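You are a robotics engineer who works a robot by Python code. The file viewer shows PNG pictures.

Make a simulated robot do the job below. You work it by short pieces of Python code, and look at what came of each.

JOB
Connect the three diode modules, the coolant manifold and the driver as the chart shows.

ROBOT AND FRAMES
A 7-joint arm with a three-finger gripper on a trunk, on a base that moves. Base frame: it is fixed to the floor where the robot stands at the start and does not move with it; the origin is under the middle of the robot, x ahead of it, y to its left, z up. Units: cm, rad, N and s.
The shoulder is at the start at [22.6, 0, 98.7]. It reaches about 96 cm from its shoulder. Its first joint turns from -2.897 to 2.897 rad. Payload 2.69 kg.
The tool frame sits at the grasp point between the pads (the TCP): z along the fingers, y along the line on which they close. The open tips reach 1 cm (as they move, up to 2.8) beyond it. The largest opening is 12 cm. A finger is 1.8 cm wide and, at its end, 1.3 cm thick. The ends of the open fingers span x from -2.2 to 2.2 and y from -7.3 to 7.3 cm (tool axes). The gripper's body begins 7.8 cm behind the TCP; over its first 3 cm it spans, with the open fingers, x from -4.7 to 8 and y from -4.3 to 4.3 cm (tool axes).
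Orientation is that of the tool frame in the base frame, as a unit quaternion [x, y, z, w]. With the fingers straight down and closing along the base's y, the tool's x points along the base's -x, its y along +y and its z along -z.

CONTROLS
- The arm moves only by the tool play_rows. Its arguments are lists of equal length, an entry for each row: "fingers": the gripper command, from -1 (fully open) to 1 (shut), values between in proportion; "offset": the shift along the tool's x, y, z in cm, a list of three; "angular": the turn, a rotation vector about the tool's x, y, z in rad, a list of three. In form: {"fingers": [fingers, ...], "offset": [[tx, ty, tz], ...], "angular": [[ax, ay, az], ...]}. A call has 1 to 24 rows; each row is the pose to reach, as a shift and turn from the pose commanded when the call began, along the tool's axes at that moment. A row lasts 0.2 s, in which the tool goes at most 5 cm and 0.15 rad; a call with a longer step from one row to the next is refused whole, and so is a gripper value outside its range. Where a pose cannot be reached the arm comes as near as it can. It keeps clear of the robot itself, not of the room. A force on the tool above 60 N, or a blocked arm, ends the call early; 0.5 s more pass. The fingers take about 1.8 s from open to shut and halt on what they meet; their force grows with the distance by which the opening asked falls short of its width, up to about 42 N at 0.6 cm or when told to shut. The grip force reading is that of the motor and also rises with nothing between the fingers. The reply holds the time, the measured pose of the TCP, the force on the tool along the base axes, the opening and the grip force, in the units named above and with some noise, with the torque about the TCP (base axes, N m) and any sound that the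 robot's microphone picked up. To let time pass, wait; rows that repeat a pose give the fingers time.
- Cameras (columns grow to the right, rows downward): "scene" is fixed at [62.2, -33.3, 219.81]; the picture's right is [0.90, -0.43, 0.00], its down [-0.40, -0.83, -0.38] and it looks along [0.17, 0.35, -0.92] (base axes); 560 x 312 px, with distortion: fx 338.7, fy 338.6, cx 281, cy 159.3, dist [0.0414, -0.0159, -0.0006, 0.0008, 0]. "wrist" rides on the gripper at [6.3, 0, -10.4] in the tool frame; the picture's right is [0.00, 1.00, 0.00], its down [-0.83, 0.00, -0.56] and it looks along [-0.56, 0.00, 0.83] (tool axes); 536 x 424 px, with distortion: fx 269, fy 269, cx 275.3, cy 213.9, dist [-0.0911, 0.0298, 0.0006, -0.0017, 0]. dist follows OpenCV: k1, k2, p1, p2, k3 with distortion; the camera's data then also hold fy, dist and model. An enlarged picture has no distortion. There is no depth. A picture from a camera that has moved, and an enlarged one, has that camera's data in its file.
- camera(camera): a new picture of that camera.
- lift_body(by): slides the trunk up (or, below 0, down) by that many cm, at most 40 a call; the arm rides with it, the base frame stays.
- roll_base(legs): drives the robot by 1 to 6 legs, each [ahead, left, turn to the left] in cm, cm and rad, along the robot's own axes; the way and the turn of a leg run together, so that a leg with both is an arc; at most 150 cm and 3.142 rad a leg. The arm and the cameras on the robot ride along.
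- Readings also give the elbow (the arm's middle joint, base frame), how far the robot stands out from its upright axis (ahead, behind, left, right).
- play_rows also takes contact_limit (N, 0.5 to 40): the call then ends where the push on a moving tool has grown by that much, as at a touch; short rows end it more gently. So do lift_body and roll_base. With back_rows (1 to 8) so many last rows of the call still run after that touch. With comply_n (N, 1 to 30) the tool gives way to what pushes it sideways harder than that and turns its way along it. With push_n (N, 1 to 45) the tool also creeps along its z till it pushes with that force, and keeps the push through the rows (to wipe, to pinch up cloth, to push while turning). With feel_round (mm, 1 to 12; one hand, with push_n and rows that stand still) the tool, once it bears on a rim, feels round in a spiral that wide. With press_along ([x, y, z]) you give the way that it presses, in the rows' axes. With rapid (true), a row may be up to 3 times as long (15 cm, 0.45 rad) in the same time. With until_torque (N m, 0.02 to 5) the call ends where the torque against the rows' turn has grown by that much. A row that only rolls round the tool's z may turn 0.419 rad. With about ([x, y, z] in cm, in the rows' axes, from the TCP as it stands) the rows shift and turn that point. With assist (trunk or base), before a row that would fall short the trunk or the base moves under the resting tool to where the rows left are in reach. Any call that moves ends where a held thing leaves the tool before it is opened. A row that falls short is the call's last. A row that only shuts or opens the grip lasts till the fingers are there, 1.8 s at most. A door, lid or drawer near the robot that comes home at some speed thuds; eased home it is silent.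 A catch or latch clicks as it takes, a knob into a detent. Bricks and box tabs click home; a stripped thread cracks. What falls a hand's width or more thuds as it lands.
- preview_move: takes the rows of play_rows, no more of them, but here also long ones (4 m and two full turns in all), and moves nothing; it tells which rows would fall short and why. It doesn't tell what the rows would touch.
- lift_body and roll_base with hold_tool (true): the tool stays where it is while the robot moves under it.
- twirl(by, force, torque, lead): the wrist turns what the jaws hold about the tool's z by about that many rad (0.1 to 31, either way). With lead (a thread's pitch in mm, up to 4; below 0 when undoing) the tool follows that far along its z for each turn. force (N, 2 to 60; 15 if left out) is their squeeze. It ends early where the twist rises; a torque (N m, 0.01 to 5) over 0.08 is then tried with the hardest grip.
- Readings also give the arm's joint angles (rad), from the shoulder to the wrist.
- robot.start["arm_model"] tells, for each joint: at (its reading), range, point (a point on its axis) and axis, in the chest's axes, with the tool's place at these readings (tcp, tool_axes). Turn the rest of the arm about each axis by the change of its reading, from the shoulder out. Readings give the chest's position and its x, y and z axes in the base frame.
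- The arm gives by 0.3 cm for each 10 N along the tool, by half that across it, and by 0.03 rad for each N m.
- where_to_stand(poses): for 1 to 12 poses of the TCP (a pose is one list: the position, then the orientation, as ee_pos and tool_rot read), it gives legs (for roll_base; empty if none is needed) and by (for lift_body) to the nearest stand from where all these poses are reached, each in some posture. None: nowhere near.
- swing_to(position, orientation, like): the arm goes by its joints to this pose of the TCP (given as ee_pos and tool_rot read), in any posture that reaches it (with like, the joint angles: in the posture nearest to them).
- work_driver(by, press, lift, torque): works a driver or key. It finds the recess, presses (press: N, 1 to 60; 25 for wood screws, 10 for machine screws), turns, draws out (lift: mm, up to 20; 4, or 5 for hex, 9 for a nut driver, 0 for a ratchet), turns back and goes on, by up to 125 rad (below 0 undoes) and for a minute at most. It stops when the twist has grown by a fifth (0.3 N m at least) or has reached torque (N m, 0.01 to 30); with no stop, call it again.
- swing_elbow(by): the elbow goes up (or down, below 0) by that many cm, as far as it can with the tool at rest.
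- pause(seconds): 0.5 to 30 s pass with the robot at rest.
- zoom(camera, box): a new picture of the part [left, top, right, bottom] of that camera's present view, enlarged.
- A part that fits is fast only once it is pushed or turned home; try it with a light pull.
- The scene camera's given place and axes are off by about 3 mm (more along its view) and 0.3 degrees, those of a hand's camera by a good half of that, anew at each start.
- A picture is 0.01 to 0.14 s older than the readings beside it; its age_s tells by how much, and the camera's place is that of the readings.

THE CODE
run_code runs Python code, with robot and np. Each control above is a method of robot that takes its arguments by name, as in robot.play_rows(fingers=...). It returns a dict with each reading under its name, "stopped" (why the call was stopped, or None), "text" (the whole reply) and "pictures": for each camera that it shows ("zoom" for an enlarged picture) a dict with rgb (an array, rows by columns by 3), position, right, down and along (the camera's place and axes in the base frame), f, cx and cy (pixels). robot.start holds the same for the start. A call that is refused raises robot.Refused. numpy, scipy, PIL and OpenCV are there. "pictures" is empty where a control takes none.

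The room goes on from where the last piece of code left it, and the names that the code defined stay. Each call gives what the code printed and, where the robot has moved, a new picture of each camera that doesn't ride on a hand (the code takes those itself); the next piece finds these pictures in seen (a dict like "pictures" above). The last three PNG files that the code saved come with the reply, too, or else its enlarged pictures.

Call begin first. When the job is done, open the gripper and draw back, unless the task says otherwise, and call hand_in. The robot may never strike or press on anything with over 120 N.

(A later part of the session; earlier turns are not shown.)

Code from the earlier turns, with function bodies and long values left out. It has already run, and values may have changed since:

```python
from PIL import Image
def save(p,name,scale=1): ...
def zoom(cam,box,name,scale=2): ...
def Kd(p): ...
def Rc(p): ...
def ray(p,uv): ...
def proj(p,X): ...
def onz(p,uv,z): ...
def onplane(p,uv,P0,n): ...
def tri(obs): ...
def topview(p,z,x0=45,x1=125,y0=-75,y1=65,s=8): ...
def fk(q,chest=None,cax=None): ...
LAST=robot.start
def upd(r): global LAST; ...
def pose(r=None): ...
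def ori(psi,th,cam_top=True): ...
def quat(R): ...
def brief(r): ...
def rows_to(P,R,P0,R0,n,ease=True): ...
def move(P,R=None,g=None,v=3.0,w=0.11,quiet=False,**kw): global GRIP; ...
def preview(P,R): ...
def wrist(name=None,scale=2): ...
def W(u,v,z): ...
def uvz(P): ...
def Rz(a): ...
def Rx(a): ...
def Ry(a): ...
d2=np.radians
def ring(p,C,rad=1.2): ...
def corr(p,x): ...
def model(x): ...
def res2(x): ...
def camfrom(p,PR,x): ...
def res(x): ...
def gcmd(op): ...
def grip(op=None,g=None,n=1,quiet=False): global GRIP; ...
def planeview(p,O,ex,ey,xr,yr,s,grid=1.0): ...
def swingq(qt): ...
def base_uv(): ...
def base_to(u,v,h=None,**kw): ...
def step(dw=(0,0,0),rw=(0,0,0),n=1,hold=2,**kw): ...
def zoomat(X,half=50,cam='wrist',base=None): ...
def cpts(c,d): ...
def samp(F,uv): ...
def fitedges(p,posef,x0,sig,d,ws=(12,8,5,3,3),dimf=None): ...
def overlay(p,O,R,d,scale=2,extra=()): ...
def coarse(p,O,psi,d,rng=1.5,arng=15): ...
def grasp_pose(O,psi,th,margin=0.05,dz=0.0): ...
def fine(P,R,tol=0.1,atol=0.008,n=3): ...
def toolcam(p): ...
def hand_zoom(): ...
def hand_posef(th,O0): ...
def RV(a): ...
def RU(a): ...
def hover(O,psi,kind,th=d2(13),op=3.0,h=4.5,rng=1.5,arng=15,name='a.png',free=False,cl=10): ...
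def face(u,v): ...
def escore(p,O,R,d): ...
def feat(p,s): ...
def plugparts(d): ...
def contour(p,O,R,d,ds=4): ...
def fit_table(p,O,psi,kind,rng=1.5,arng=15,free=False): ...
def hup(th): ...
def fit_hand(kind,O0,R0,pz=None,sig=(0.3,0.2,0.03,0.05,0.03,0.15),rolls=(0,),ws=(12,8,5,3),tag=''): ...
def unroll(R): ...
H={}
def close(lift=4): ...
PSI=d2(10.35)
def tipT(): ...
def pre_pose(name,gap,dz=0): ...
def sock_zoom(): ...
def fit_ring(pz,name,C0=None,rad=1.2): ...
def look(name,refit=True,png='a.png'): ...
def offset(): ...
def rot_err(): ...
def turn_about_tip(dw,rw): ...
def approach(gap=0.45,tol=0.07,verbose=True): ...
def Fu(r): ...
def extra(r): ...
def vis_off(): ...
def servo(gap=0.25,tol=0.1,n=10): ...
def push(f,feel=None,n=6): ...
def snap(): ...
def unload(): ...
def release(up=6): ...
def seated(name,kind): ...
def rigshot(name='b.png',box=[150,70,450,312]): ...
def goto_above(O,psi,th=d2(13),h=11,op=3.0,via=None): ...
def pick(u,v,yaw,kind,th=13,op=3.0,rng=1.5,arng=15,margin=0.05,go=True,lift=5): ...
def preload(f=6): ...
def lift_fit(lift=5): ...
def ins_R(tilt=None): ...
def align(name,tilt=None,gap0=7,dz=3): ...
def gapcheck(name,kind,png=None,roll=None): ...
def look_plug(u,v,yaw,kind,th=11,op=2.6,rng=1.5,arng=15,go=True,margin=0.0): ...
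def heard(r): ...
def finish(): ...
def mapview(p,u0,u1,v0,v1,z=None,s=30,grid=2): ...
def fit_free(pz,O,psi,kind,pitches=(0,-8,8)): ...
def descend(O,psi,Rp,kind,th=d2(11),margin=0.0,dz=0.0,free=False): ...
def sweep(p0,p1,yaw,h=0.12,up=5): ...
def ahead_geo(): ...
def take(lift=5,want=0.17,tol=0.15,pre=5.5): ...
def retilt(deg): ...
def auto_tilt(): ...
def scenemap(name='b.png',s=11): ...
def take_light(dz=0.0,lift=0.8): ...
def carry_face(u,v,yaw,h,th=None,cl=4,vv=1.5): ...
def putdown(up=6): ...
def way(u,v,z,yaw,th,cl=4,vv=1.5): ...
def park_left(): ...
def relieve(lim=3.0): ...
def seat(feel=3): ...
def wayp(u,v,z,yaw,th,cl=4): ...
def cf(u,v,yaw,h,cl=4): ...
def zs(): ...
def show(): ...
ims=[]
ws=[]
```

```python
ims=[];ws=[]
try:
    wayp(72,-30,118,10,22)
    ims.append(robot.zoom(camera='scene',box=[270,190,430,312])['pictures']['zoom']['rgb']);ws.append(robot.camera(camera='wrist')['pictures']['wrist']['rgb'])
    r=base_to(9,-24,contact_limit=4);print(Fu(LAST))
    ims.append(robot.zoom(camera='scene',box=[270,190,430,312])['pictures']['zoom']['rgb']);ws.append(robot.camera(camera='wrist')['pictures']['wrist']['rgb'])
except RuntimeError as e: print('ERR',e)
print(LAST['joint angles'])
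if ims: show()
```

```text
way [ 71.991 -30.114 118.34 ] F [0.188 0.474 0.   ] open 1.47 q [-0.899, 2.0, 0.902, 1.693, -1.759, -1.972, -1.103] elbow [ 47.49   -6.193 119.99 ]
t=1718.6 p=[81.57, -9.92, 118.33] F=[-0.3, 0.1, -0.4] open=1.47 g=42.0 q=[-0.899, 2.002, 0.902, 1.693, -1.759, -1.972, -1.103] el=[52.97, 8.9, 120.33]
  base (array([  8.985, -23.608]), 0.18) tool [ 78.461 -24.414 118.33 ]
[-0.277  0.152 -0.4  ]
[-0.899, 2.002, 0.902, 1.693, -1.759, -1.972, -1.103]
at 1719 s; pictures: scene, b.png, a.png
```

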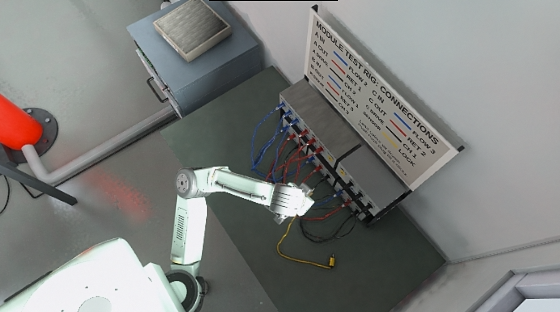

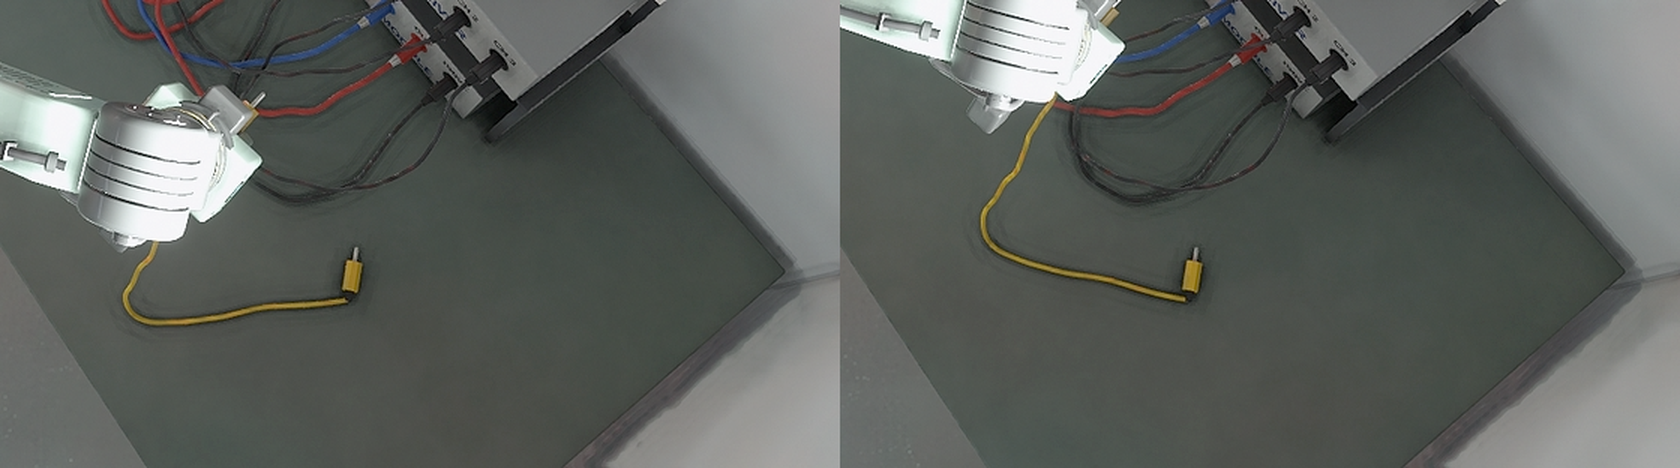

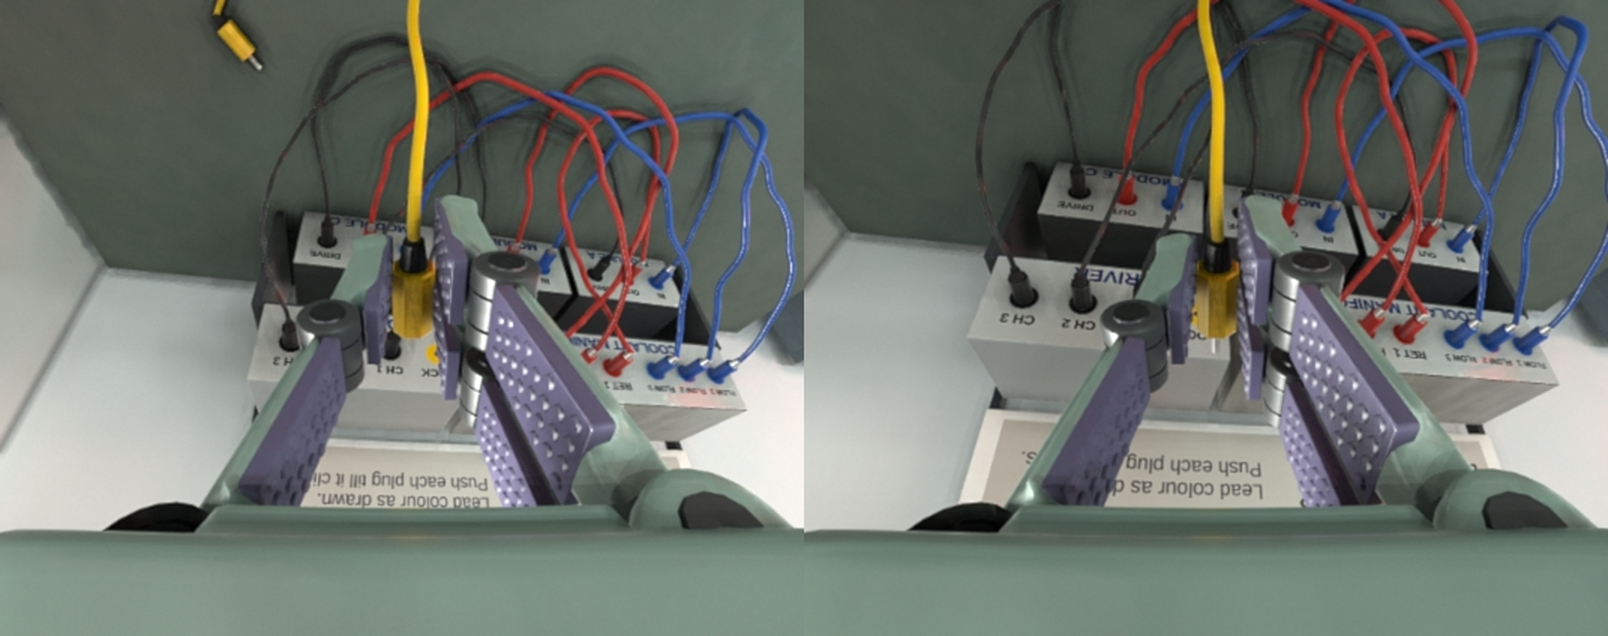

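```python
try:
    wayp(79,-23.5,113,0,20)
    r=base_to(15.5,-23,contact_limit=4);print(Fu(LAST))
    align('LOCK',None,gap0=4,dz=3)
    print(Fu(LAST))
except RuntimeError as e:
    print('ERR',e)
```

```text
way [ 78.895 -23.426 113.04 ] F [-0.162 -0.885 -1.   ] open 1.47 q [-0.976, 1.908, 0.949, 1.796, -1.778, -1.864, -0.937] elbow [ 52.671   2.305 116.77 ]
t=1723.5 p=[87.97, -7.19, 113.06] F=[0.3, 0.8, -0.7] open=1.47 g=41.1 q=[-0.976, 1.908, 0.949, 1.796, -1.78, -1.864, -0.937] el=[57.63, 13.19, 116.83]
  base (array([ 15.98 , -23.097]), 0.185) tool [ 85.247 -22.878 113.06 ]
[ 0.439  0.733 -0.7  ]
q [-0.836, 1.897, 1.194, 1.531, -1.799, -1.84, -0.799] elbow [ 63.605  -0.668 116.19 ] open 1.47
hand now: face [-2.402 -0.029  2.306] tip [-3.876 -0.063  2.525] lean 8.5 yaw -1.3 ahead 2.72 up -1.93 q 0.63 s 0.309
LOCK hole-tip (u,v,z) [ 2.63   0.07  -0.271] ring q 1.0 ring-map [ 0.057 -0.108 -0.215] axis [ 1.    -0.011 -0.005]
  vis [ 2.488  0.07  -0.16 ] 1.0
  vis [ 1.867  0.048 -0.119] 1.0
  vis [ 1.334 -0.009 -0.146] 0.91
  vis [ 0.652 -0.04   0.025] 0.89
  vis [0.385 0.038 0.015] 0.77
[ 0.402 -0.582 -0.6  ]
at 1731 s; pictures: scene, a.png, b.png
```

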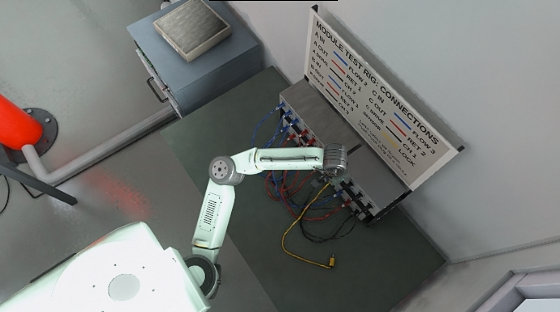

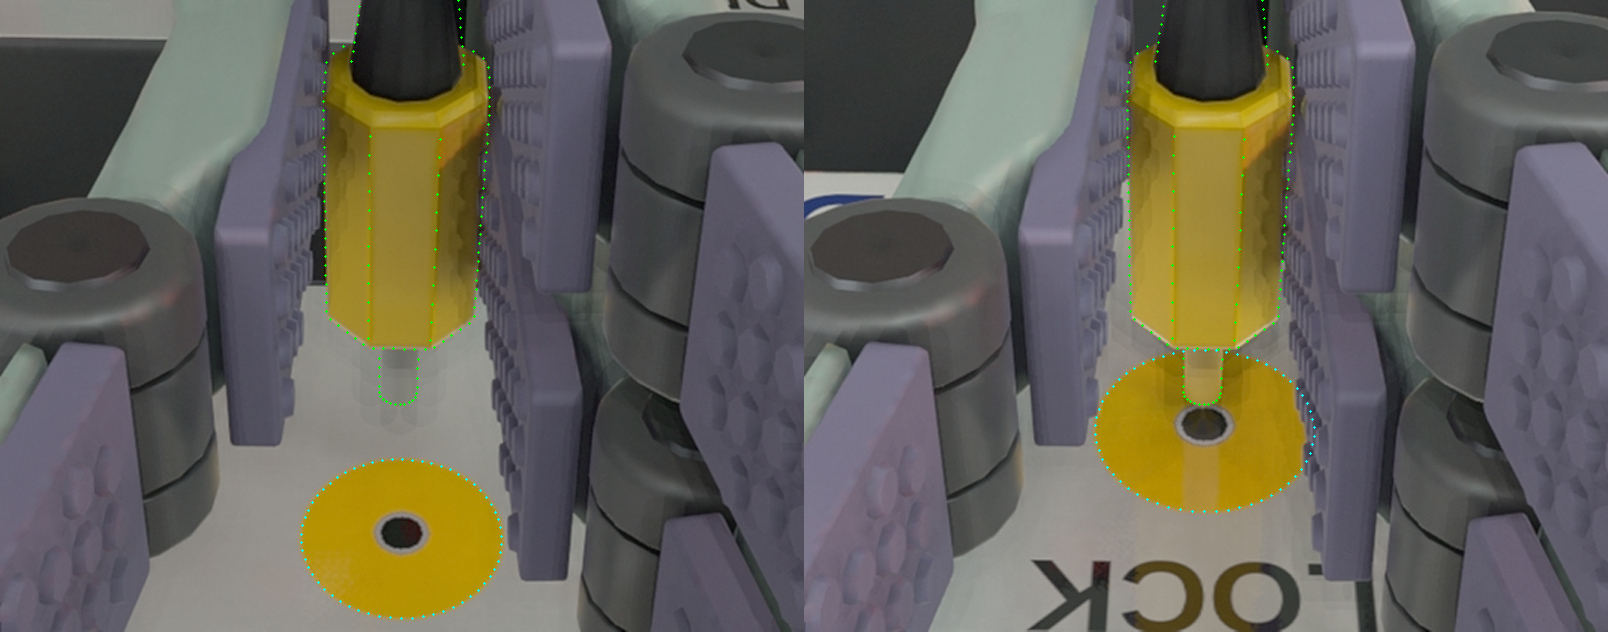

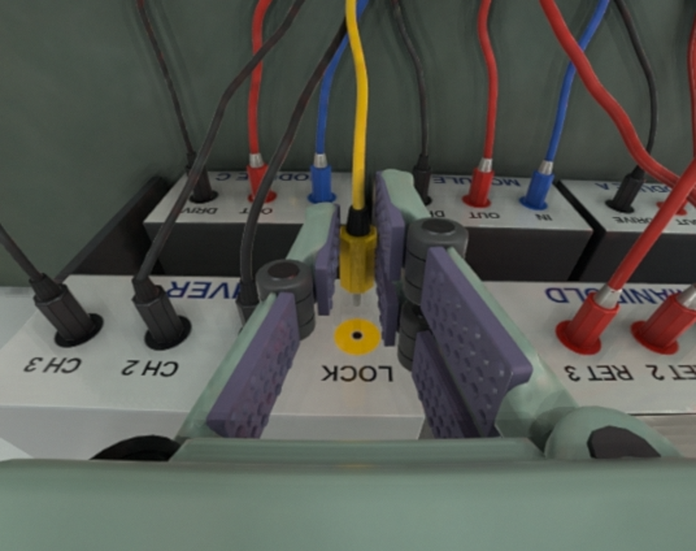

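```python
servo(gap=0.12,tol=0.06,n=6)
ok=finish();print(ok)
if ok:
    r=move(W(86,-26,118),ori(PSI,d2(18),False),contact_limit=6,quiet=True)
    print(LAST['joint angles'])
```

```text
vis [0.384 0.037 0.016] 0.77
  vis [ 0.261 -0.06  -0.004] 0.7
push 11 [-0.934  0.051 -0.275] [-6.549 -0.125  0.8  ] open 1.47 stopped in row 6: it sank and bears again, or is held from two sides; the commanded pose is now the measured one the tool went since the first touch: [1.14, 0.16, 0.33] | stopped in row 6: it sank and bears again, or is held from two sides; the commanded pose is now the measured one
push 16 [-1.269 -0.016 -0.234] [-10.865   0.51    0.53 ] open 1.47 None 
push 20 [-1.333  0.024 -0.289] [-15.307   0.569  -0.01 ] open 1.47 None heard: snap
SNAP torque [0.    0.335 0.01 ]
unloaded [-4.426 -0.412 -1.03 ]
open 2.73 

LOCK gap 0.07 ring q 0.72 plug q 0.6
True
t=1752.9 p=[89.81, -9.89, 117.97] F=[-1.0, -0.4, -0.6] open=2.73 g=0.0 q=[-0.866, 2.039, 0.977, 1.595, -1.845, -1.899, -0.904] el=[60.06, 9.53, 121.26]
  joints allow a turn about the tool's z of: [3.84, -2.094]
  err 0.59 cm 0.003 rad
[-0.866, 2.039, 0.977, 1.595, -1.845, -1.899, -0.904]
at 1753 s; pictures: scene, c.png, a.png
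```

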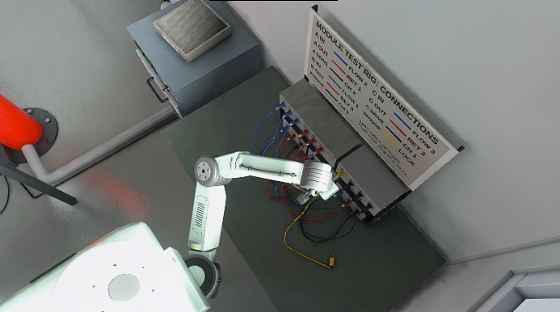

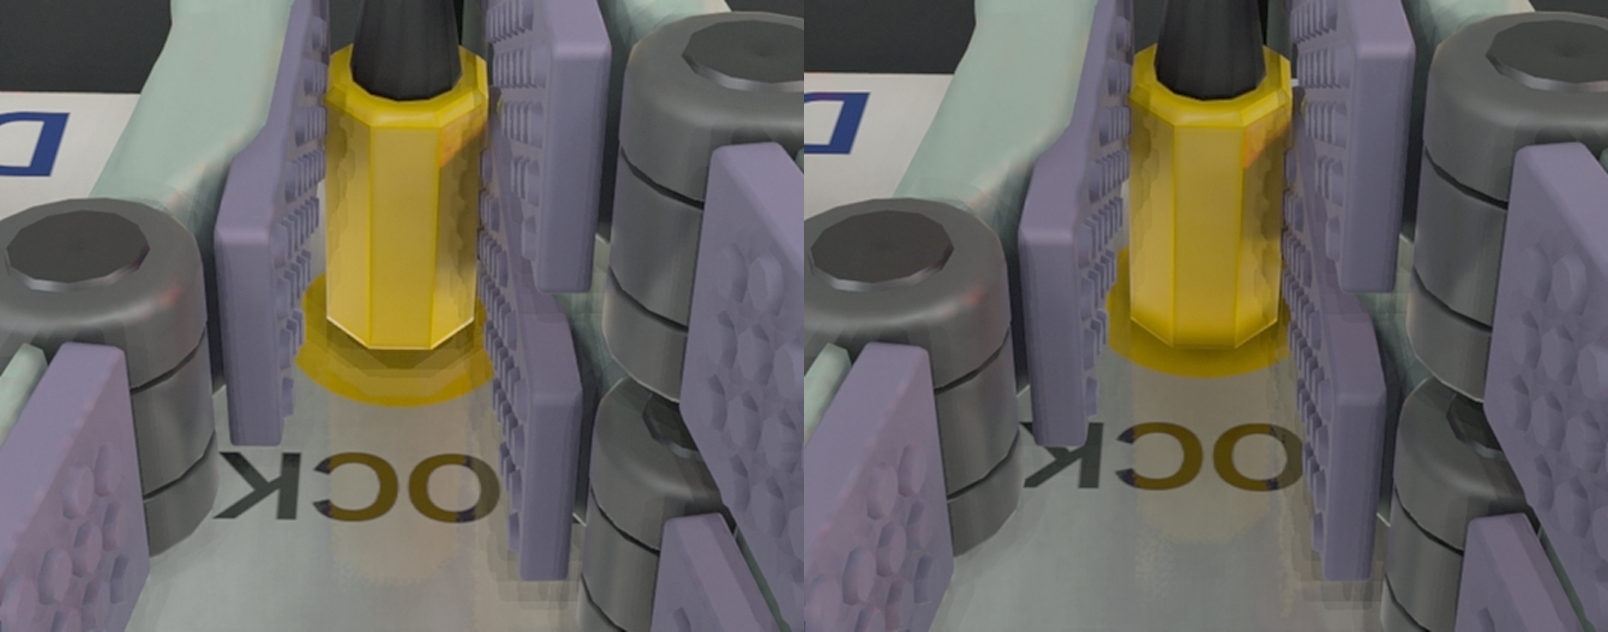

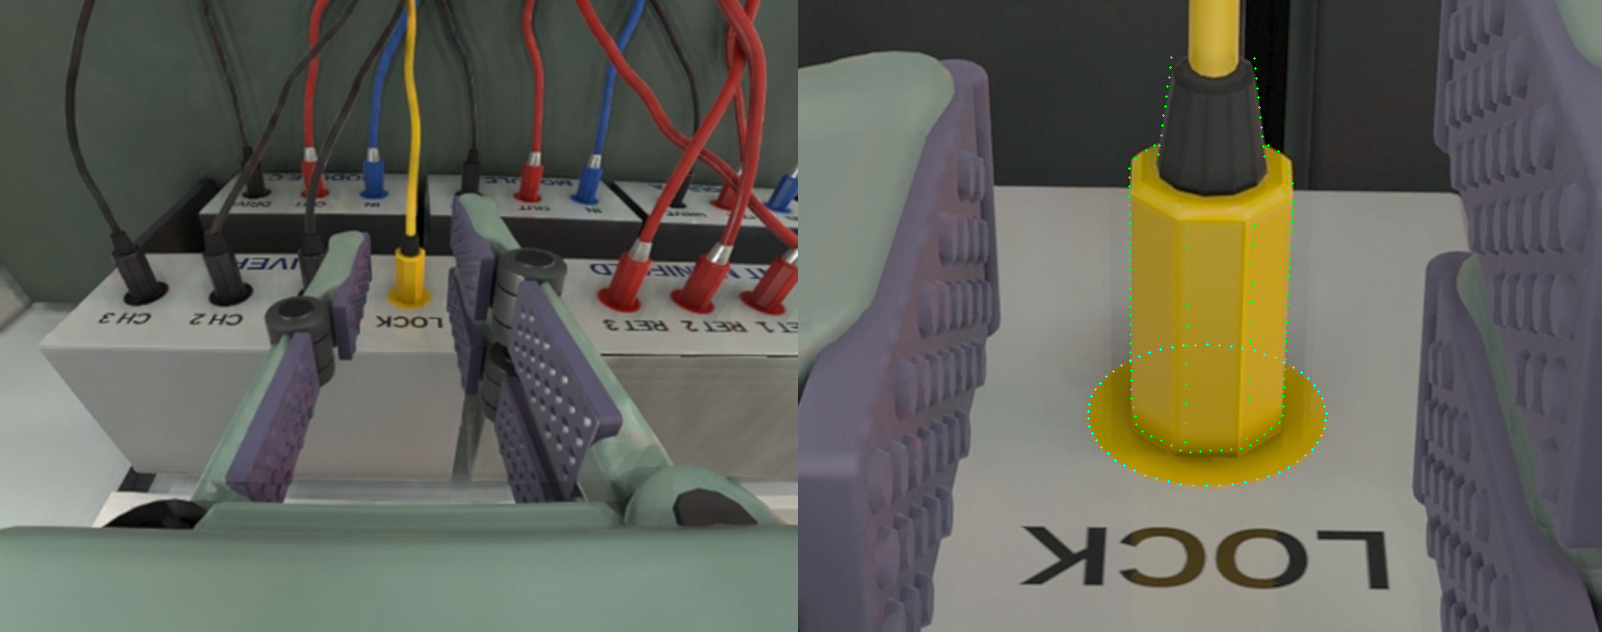

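```python
scenemap()
im=Image.open('b.png');im.crop((700,250,1200,700)).resize((1250,1125),Image.LANCZOS).save('b.png')
```

```text
at 1753 s; pictures: b.png
```

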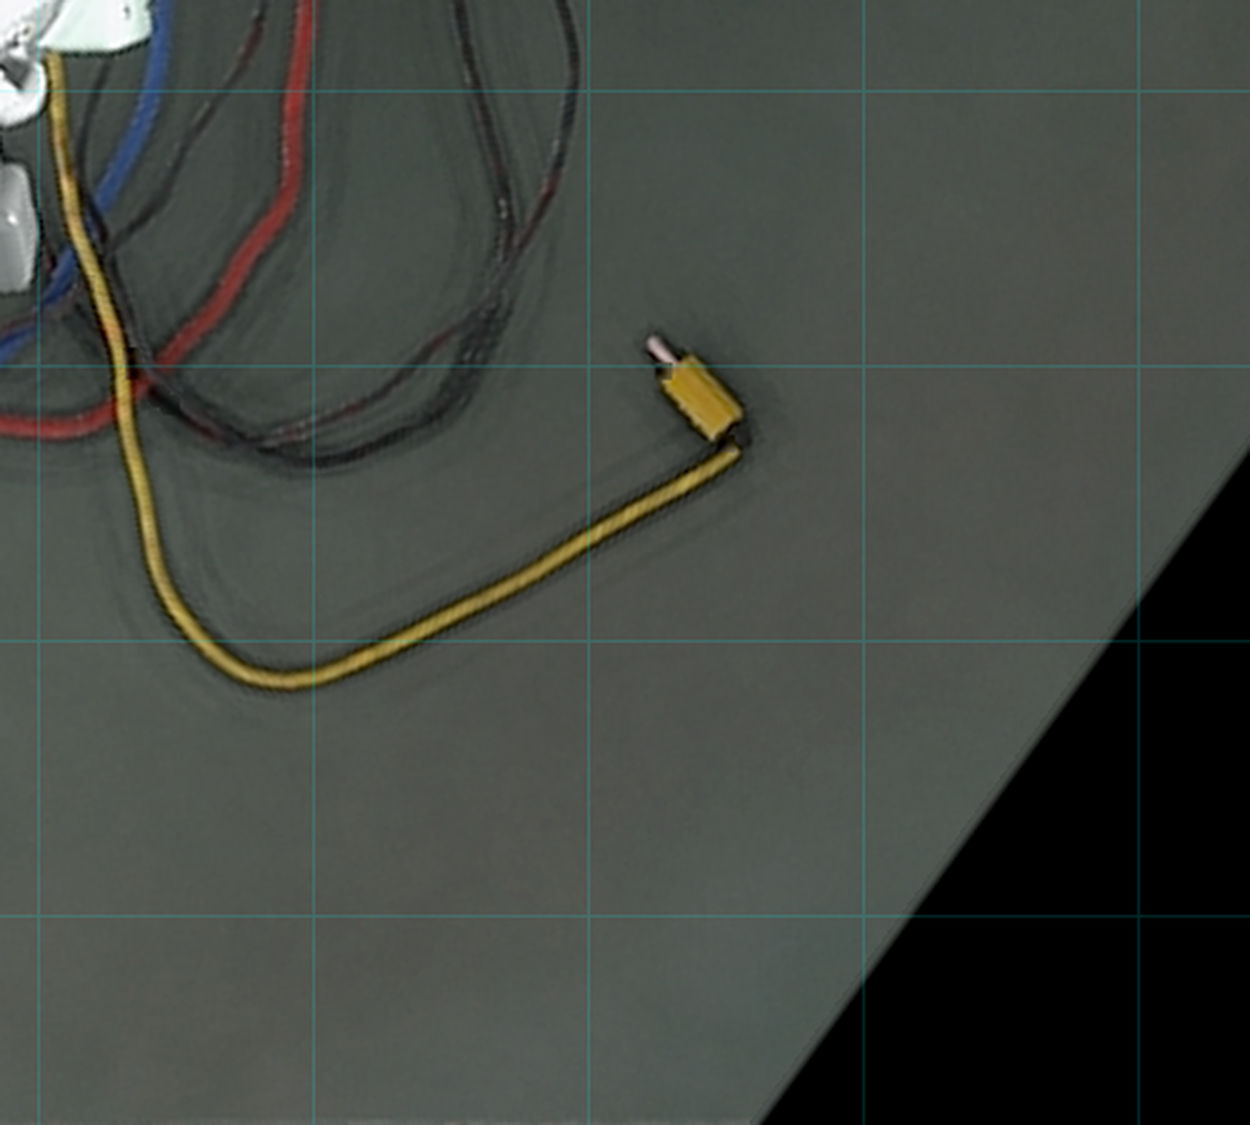

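```python
r=base_to(11,-25,contact_limit=6)
r=move(W(77,-46,112),ori(PSI+d2(35),d2(8),False),contact_limit=5,quiet=True)
look_plug(80.4,-43.8,41,'yellow',th=8,margin=0.15)
print(LAST['joint angles'],uvz(LAST['elbow']))
```

```text
t=1754.8 p=[85.22, -12.72, 118.04] F=[-1.0, -0.1, -0.2] open=2.73 g=0.0 q=[-0.866, 2.037, 0.976, 1.595, -1.845, -1.897, -0.904] el=[55.34, 6.94, 120.95]
  base (array([ 10.815, -24.939]), 0.19) tool [ 81.548 -27.824 118.04 ]
above: q [-0.449, 1.974, 1.401, 1.723, -1.871, -1.733, -2.025] elbow [ 64.492 -14.066 117.64 ]
yellow face [ 79.839 -43.703  86.2  ] yaw(rel) 41.1 pitch 0.2 roll -3.5 q 0.83 s 0.37
[-0.461, 1.885, 1.487, 1.801, -1.78, -1.644, -2.072] [ 65.555 -13.091 114.54 ]
at 1768 s; pictures: scene, b.png
```

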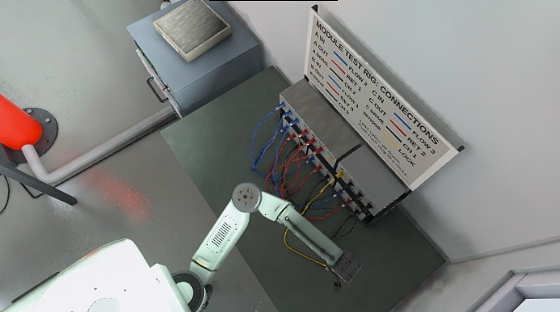

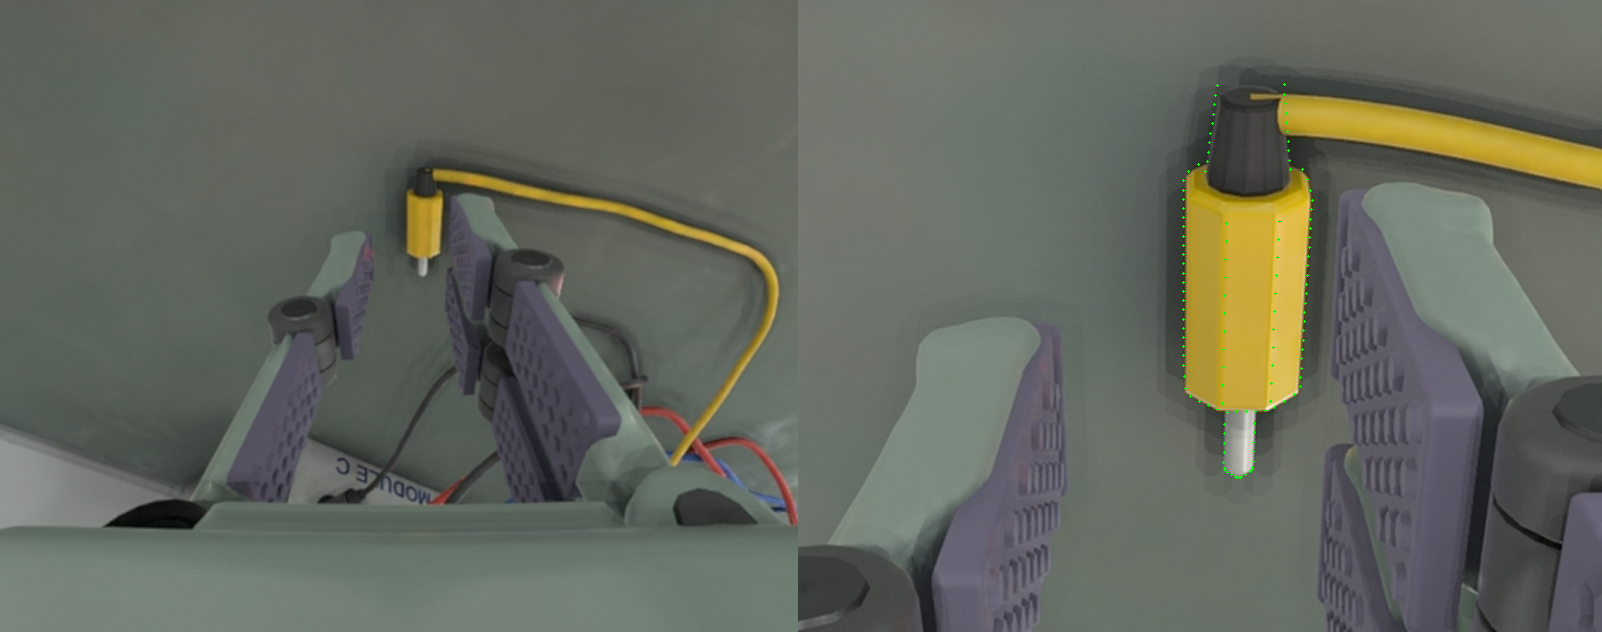

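```python
H['pick']=H['pick'][:5]+(-1.0,)
take_light(lift=1.2)
w0=robot.camera(camera='wrist')['pictures']['wrist']['rgb']
cf(79,-47,10,1.2)
cf(78,-50,-30,1.2)
putdown()
w1=robot.camera(camera='wrist')['pictures']['wrist']['rgb']
im=np.hstack([w0,w1]);Image.fromarray(im).resize((int(im.shape[1]*1.5),int(im.shape[0]*1.5)),Image.LANCZOS).save('a.png')
look_plug(78,-50,-30,'yellow',th=8,margin=0.2,go=False)
```

```text
touch True [-0.075  0.087  0.397]
hand open: face [-0.966 -0.148  2.013] tip [-2.442 -0.2    2.212] lean 7.7 yaw -2.0 ahead 1.23 up -1.87 q 0.63 s 0.317
grip 1.45 34.7
  at [ 78.808 -47.021  87.4  ] F [0.465 0.322 0.2  ] open 1.45
  at [ 78.002 -50.096  87.37 ] F [ 0.062 -0.215 -0.9  ] open 1.45
yellow face [ 78.279 -50.131  86.203] yaw(rel) -32.0 pitch 0.4 roll 1.1 q 0.87 s 0.35
at 1788 s; pictures: scene, a.png, b.png
```

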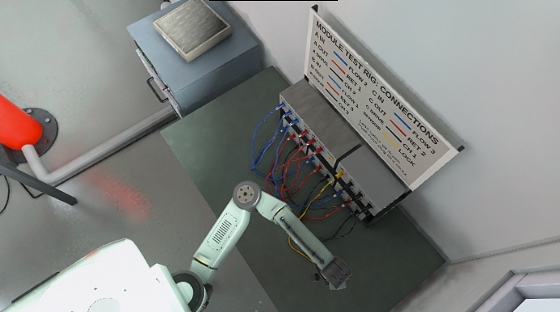

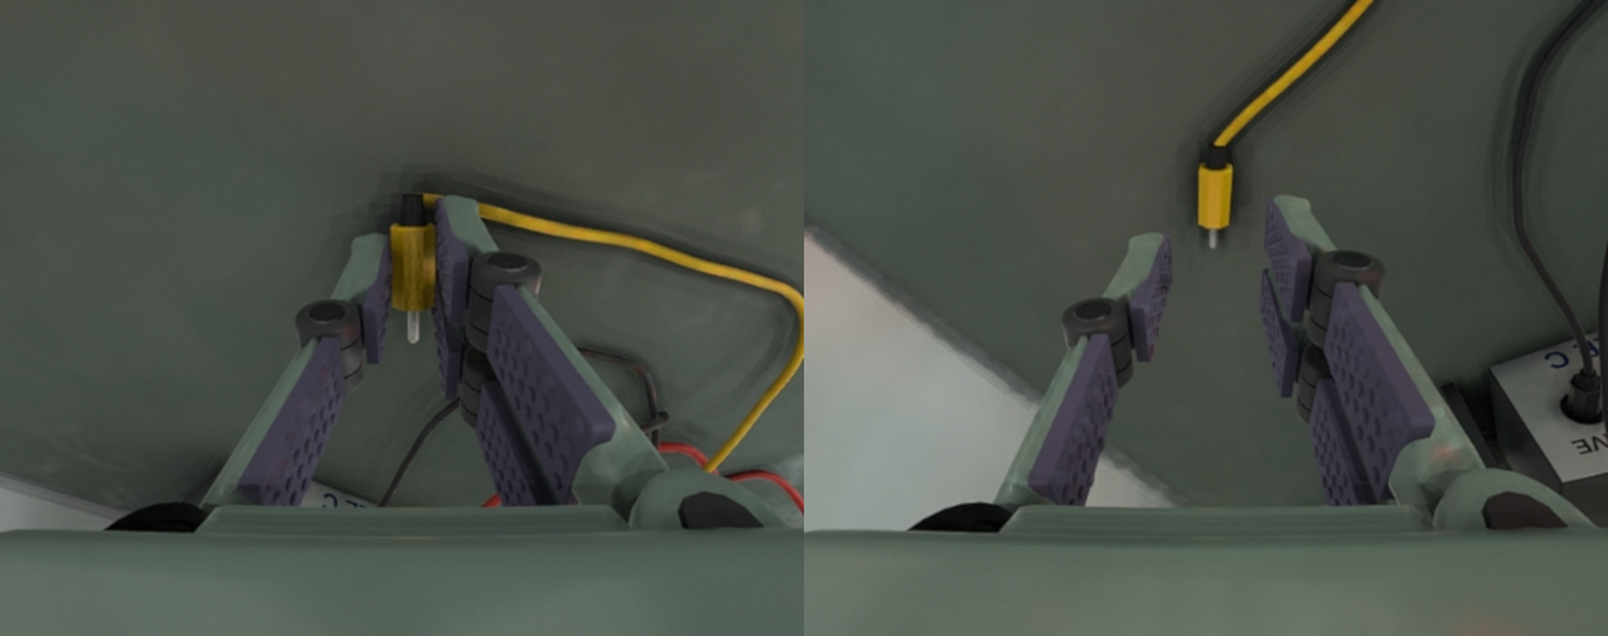

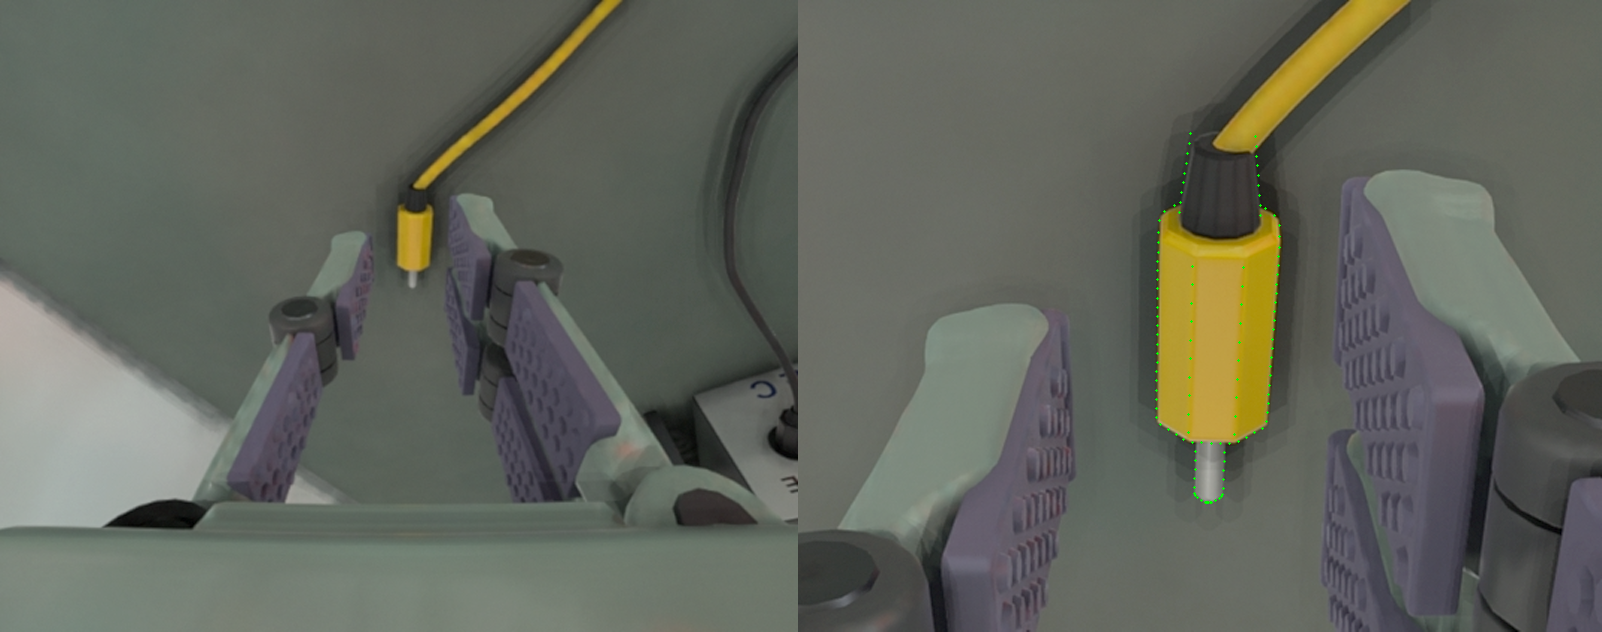

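```python
take(2.5,want=0.2,tol=0.1)
print(LAST['joint angles'],uvz(LAST['elbow']))
```

```text
touch True [ 0.02   0.05  -0.013]
hand open: face [-2.175 -0.081  2.222] tip [-3.649 -0.092  2.438] lean 8.4 yaw -0.4 ahead 2.47 up -1.88 q 0.85 s 0.369
preload [0.89, -0.44, 7.38] 4 z 88.12
hand pre: face [-2.214 -0.079  2.218] tip [-3.688 -0.093  2.438] lean 8.5 yaw -0.5 ahead 2.52 up -1.87 q 0.83 s 0.371
lead over fingers 0.14
grip 1.48 41.6 [1.45, 2.42, 6.87]
lifted: opening 1.48 41.8 [0.28, -0.03, 0.45] None
hand shut: face [-2.255 -0.017  2.245] tip [-3.729 -0.044  2.466] lean 8.5 yaw -1.0 ahead 2.56 up -1.89 q 0.78 s 0.316
[-0.489, 1.726, 1.414, 1.944, -1.663, -1.576, -0.911] [ 66.169 -11.343 109.53 ]
at 1802 s; pictures: scene, a.png, c.png
```

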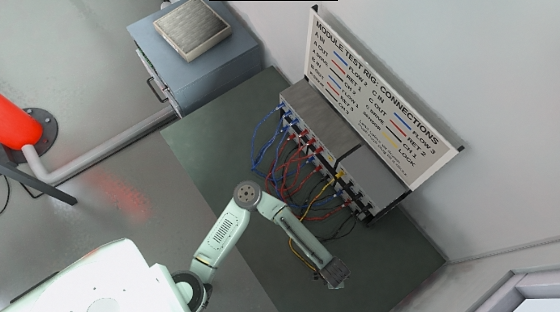

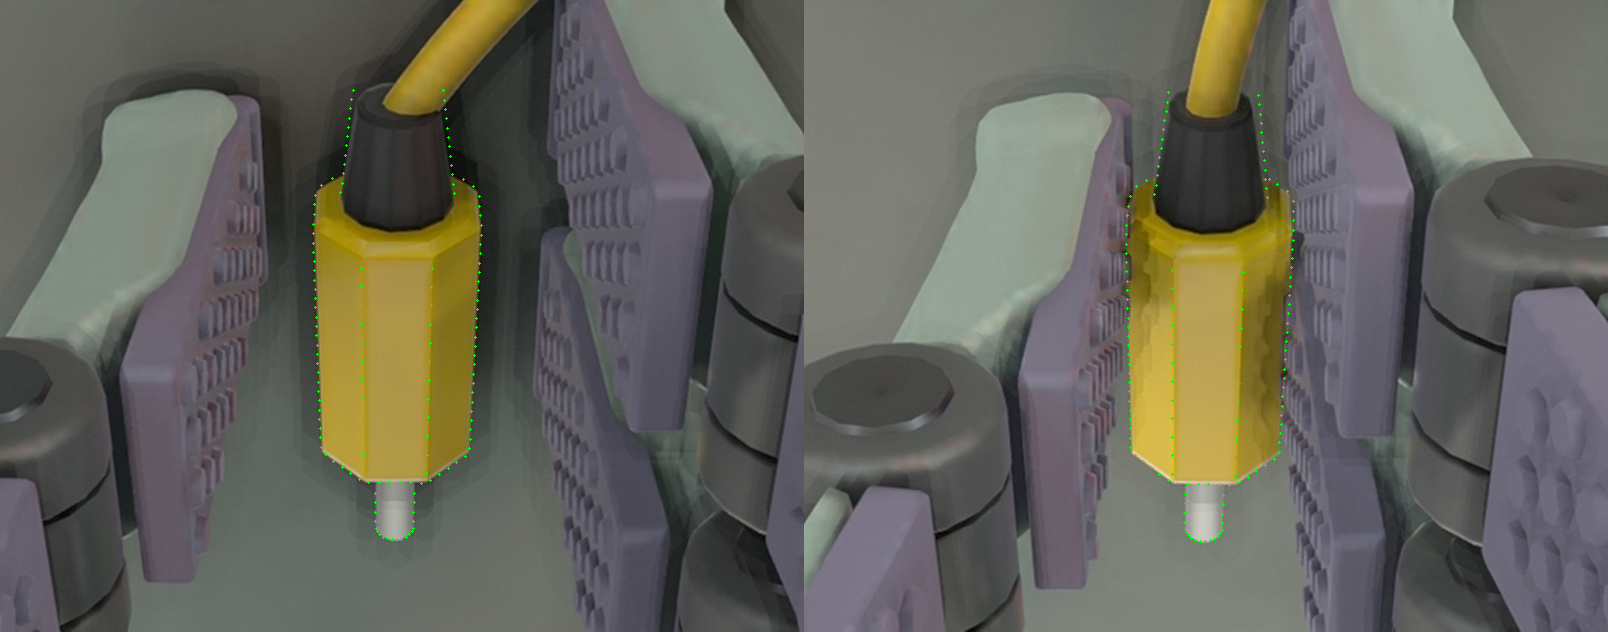

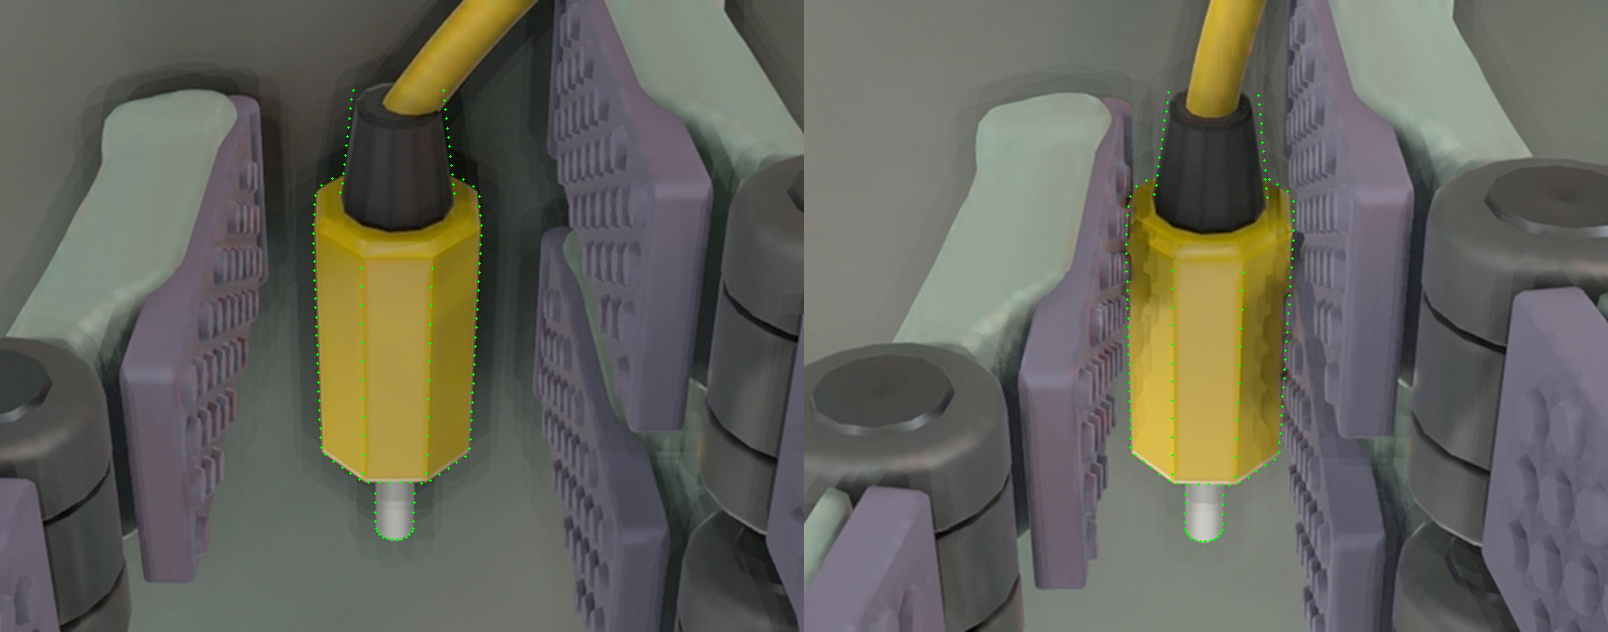

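```python
try:
    wayp(73,-46,104,-25,12)
    wayp(73,-33,116,-10,22)
    r=base_to(10,-18,contact_limit=4);print(Fu(LAST))
    wayp(79,-15.5,115,0,22)
    r=base_to(15.5,-18,contact_limit=4);print(Fu(LAST))
    z=robot.zoom(camera='scene',box=[230,120,400,280])['pictures']['zoom'];save(z,'c.png',1.8)
    align('SENSOR',None,gap0=4,dz=3)
    print(Fu(LAST))
except RuntimeError as e:
    print('ERR',e)
```

```text
way [ 72.904 -45.875 104.01 ] F [ 0.393 -0.072  0.4  ] open 1.48 q [-0.576, 1.899, 1.147, 1.955, -1.862, -1.712, -1.033] elbow [ 63.018  -9.334 116.66 ]
  way [ 73.052 -33.042 115.82 ] F [-0.813  0.555 -0.2  ] open 1.48 q [-0.906, 1.969, 0.826, 1.941, -1.913, -1.855, -1.052] elbow [ 55.256  -1.298 119.76 ]
t=1817.4 p=[75.64, -12.86, 115.99] F=[0.0, 0.8, -0.6] open=1.48 g=42.4 q=[-0.906, 1.967, 0.827, 1.941, -1.911, -1.855, -1.052] el=[52.34, 15.08, 119.7]
  base (array([  9.893, -18.468]), 0.18) tool [ 72.099 -26.24  115.99 ]
[ 0.144  0.787 -0.6  ]
  way [ 79.102 -15.504 114.79 ] F [-0.644 -0.187  0.3  ] open 1.48 q [-1.063, 1.934, 0.932, 1.798, -1.803, -1.822, -0.878] elbow [ 50.862   8.876 118.5  ]
t=1824.9 p=[85.88, 0.66, 114.89] F=[-0.2, -0.3, -0.8] open=1.48 g=41.4 q=[-1.063, 1.934, 0.93, 1.799, -1.803, -1.824, -0.878] el=[53.89, 19.73, 118.42]
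  base (array([ 15.563, -18.202]), 0.183) tool [ 84.601 -14.78  114.89 ]
[-0.251 -0.259 -0.8  ]
q [-0.85, 1.862, 1.182, 1.527, -1.756, -1.85, -0.773] elbow [ 63.121   5.479 115.54 ] open 1.48
hand now: face [-2.254 -0.034  2.251] tip [-3.728 -0.07   2.471] lean 8.5 yaw -1.4 ahead 2.56 up -1.89 q 0.63 s 0.308
SENSOR hole-tip (u,v,z) [ 2.511 -0.067 -0.232] ring q 1.0 ring-map [ 0.126 -0.058 -0.28 ] axis [ 1.    -0.006  0.002]
  vis [ 2.366 -0.067 -0.119] 1.0
  vis [ 1.73  -0.043 -0.017] 1.0
  vis [ 1.131 -0.096 -0.057] 0.94
  vis [ 0.474 -0.067  0.007] 0.76
  vis [ 0.254 -0.033  0.01 ] 0.68
[-0.08   0.116  0.1  ]
at 1834 s; pictures: scene, c.png, a.png, b.png
```

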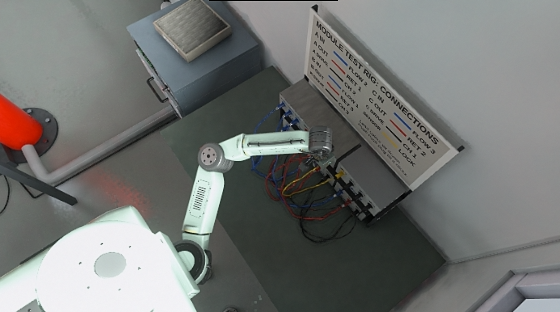

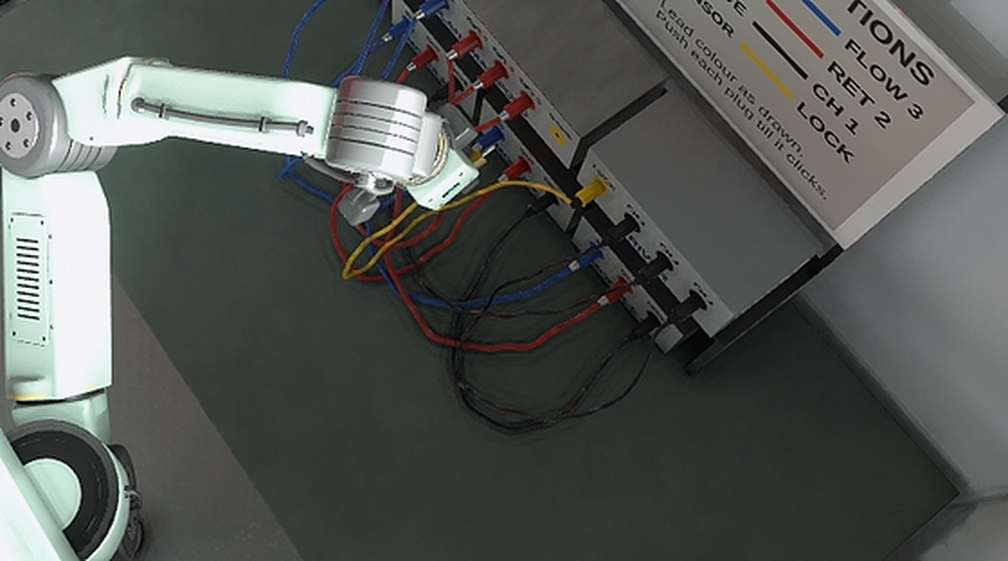

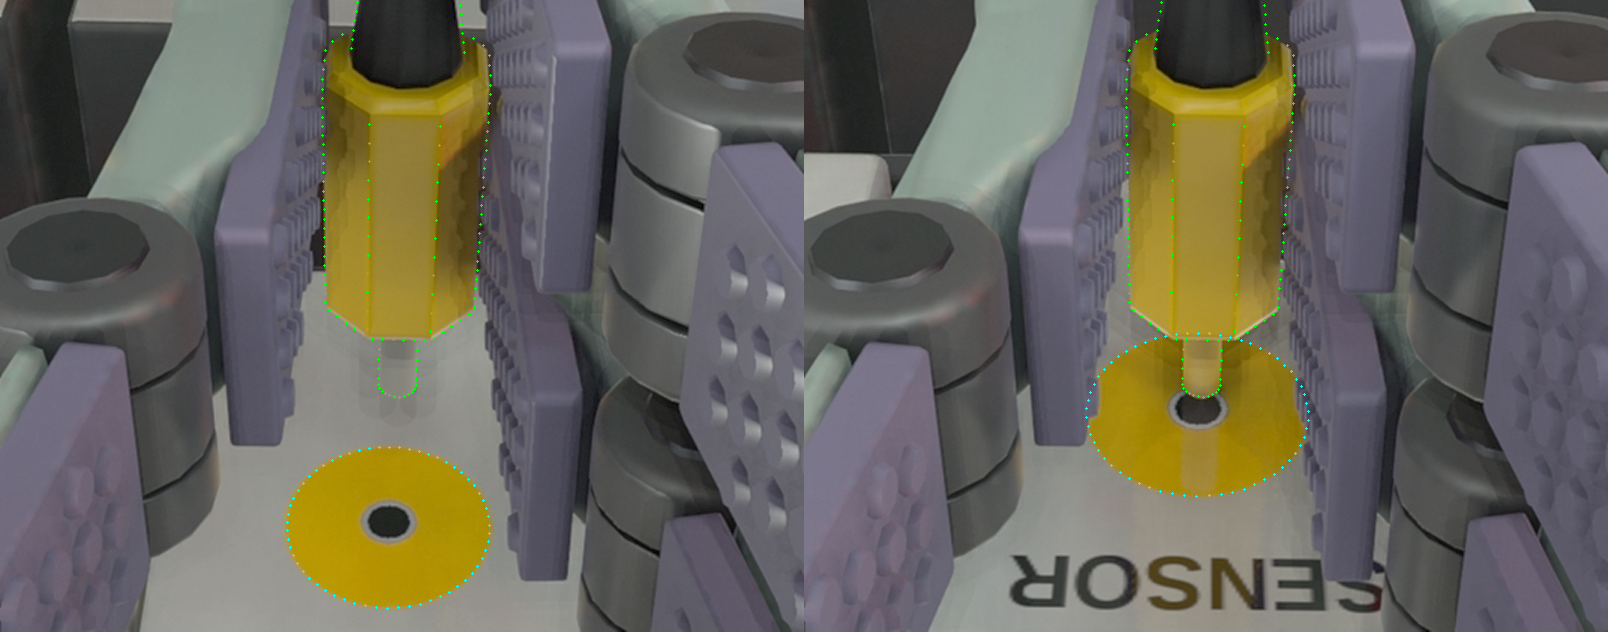

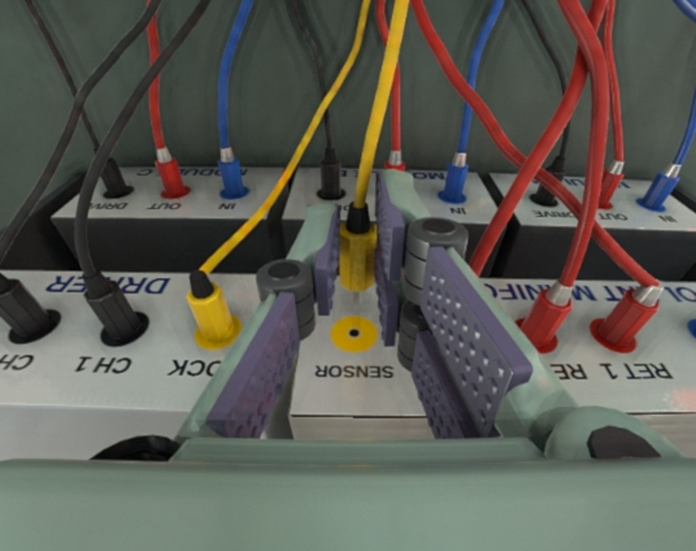

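```python
ok=finish();print(ok)
if ok:
    r=move(W(86,-15,118),ori(PSI,d2(18),False),contact_limit=6,quiet=True)
    print(LAST['joint angles'])
```

```text
push 11 [-0.838  0.116 -0.366] [-6.025  0.297  0.07 ] open 1.48 stopped in row 6: it sank and bears again, or is held from two sides; the commanded pose is now the measured one the tool went since the first touch: [1.14, 0.08, 0.37] | stopped in row 6: it sank and bears again, or is held from two sides; the commanded pose is now the measured one
push 16 [-1.149  0.131 -0.317] [-9.484  0.838  0.35 ] open 1.48 None heard: snap
push 20 [-1.172  0.121 -0.343] [-15.932   0.765  -0.16 ] open 1.48 None 
SNAP torque [ 0.005  0.416 -0.02 ]
unloaded [-8.726 -0.023  0.03 ]
open 2.78 

SENSOR gap 0.1 ring q 0.75 plug q 0.59
True
[-0.983, 1.983, 0.935, 1.623, -1.826, -1.915, -0.812]
at 1856 s; pictures: scene, c.png, a.png
```

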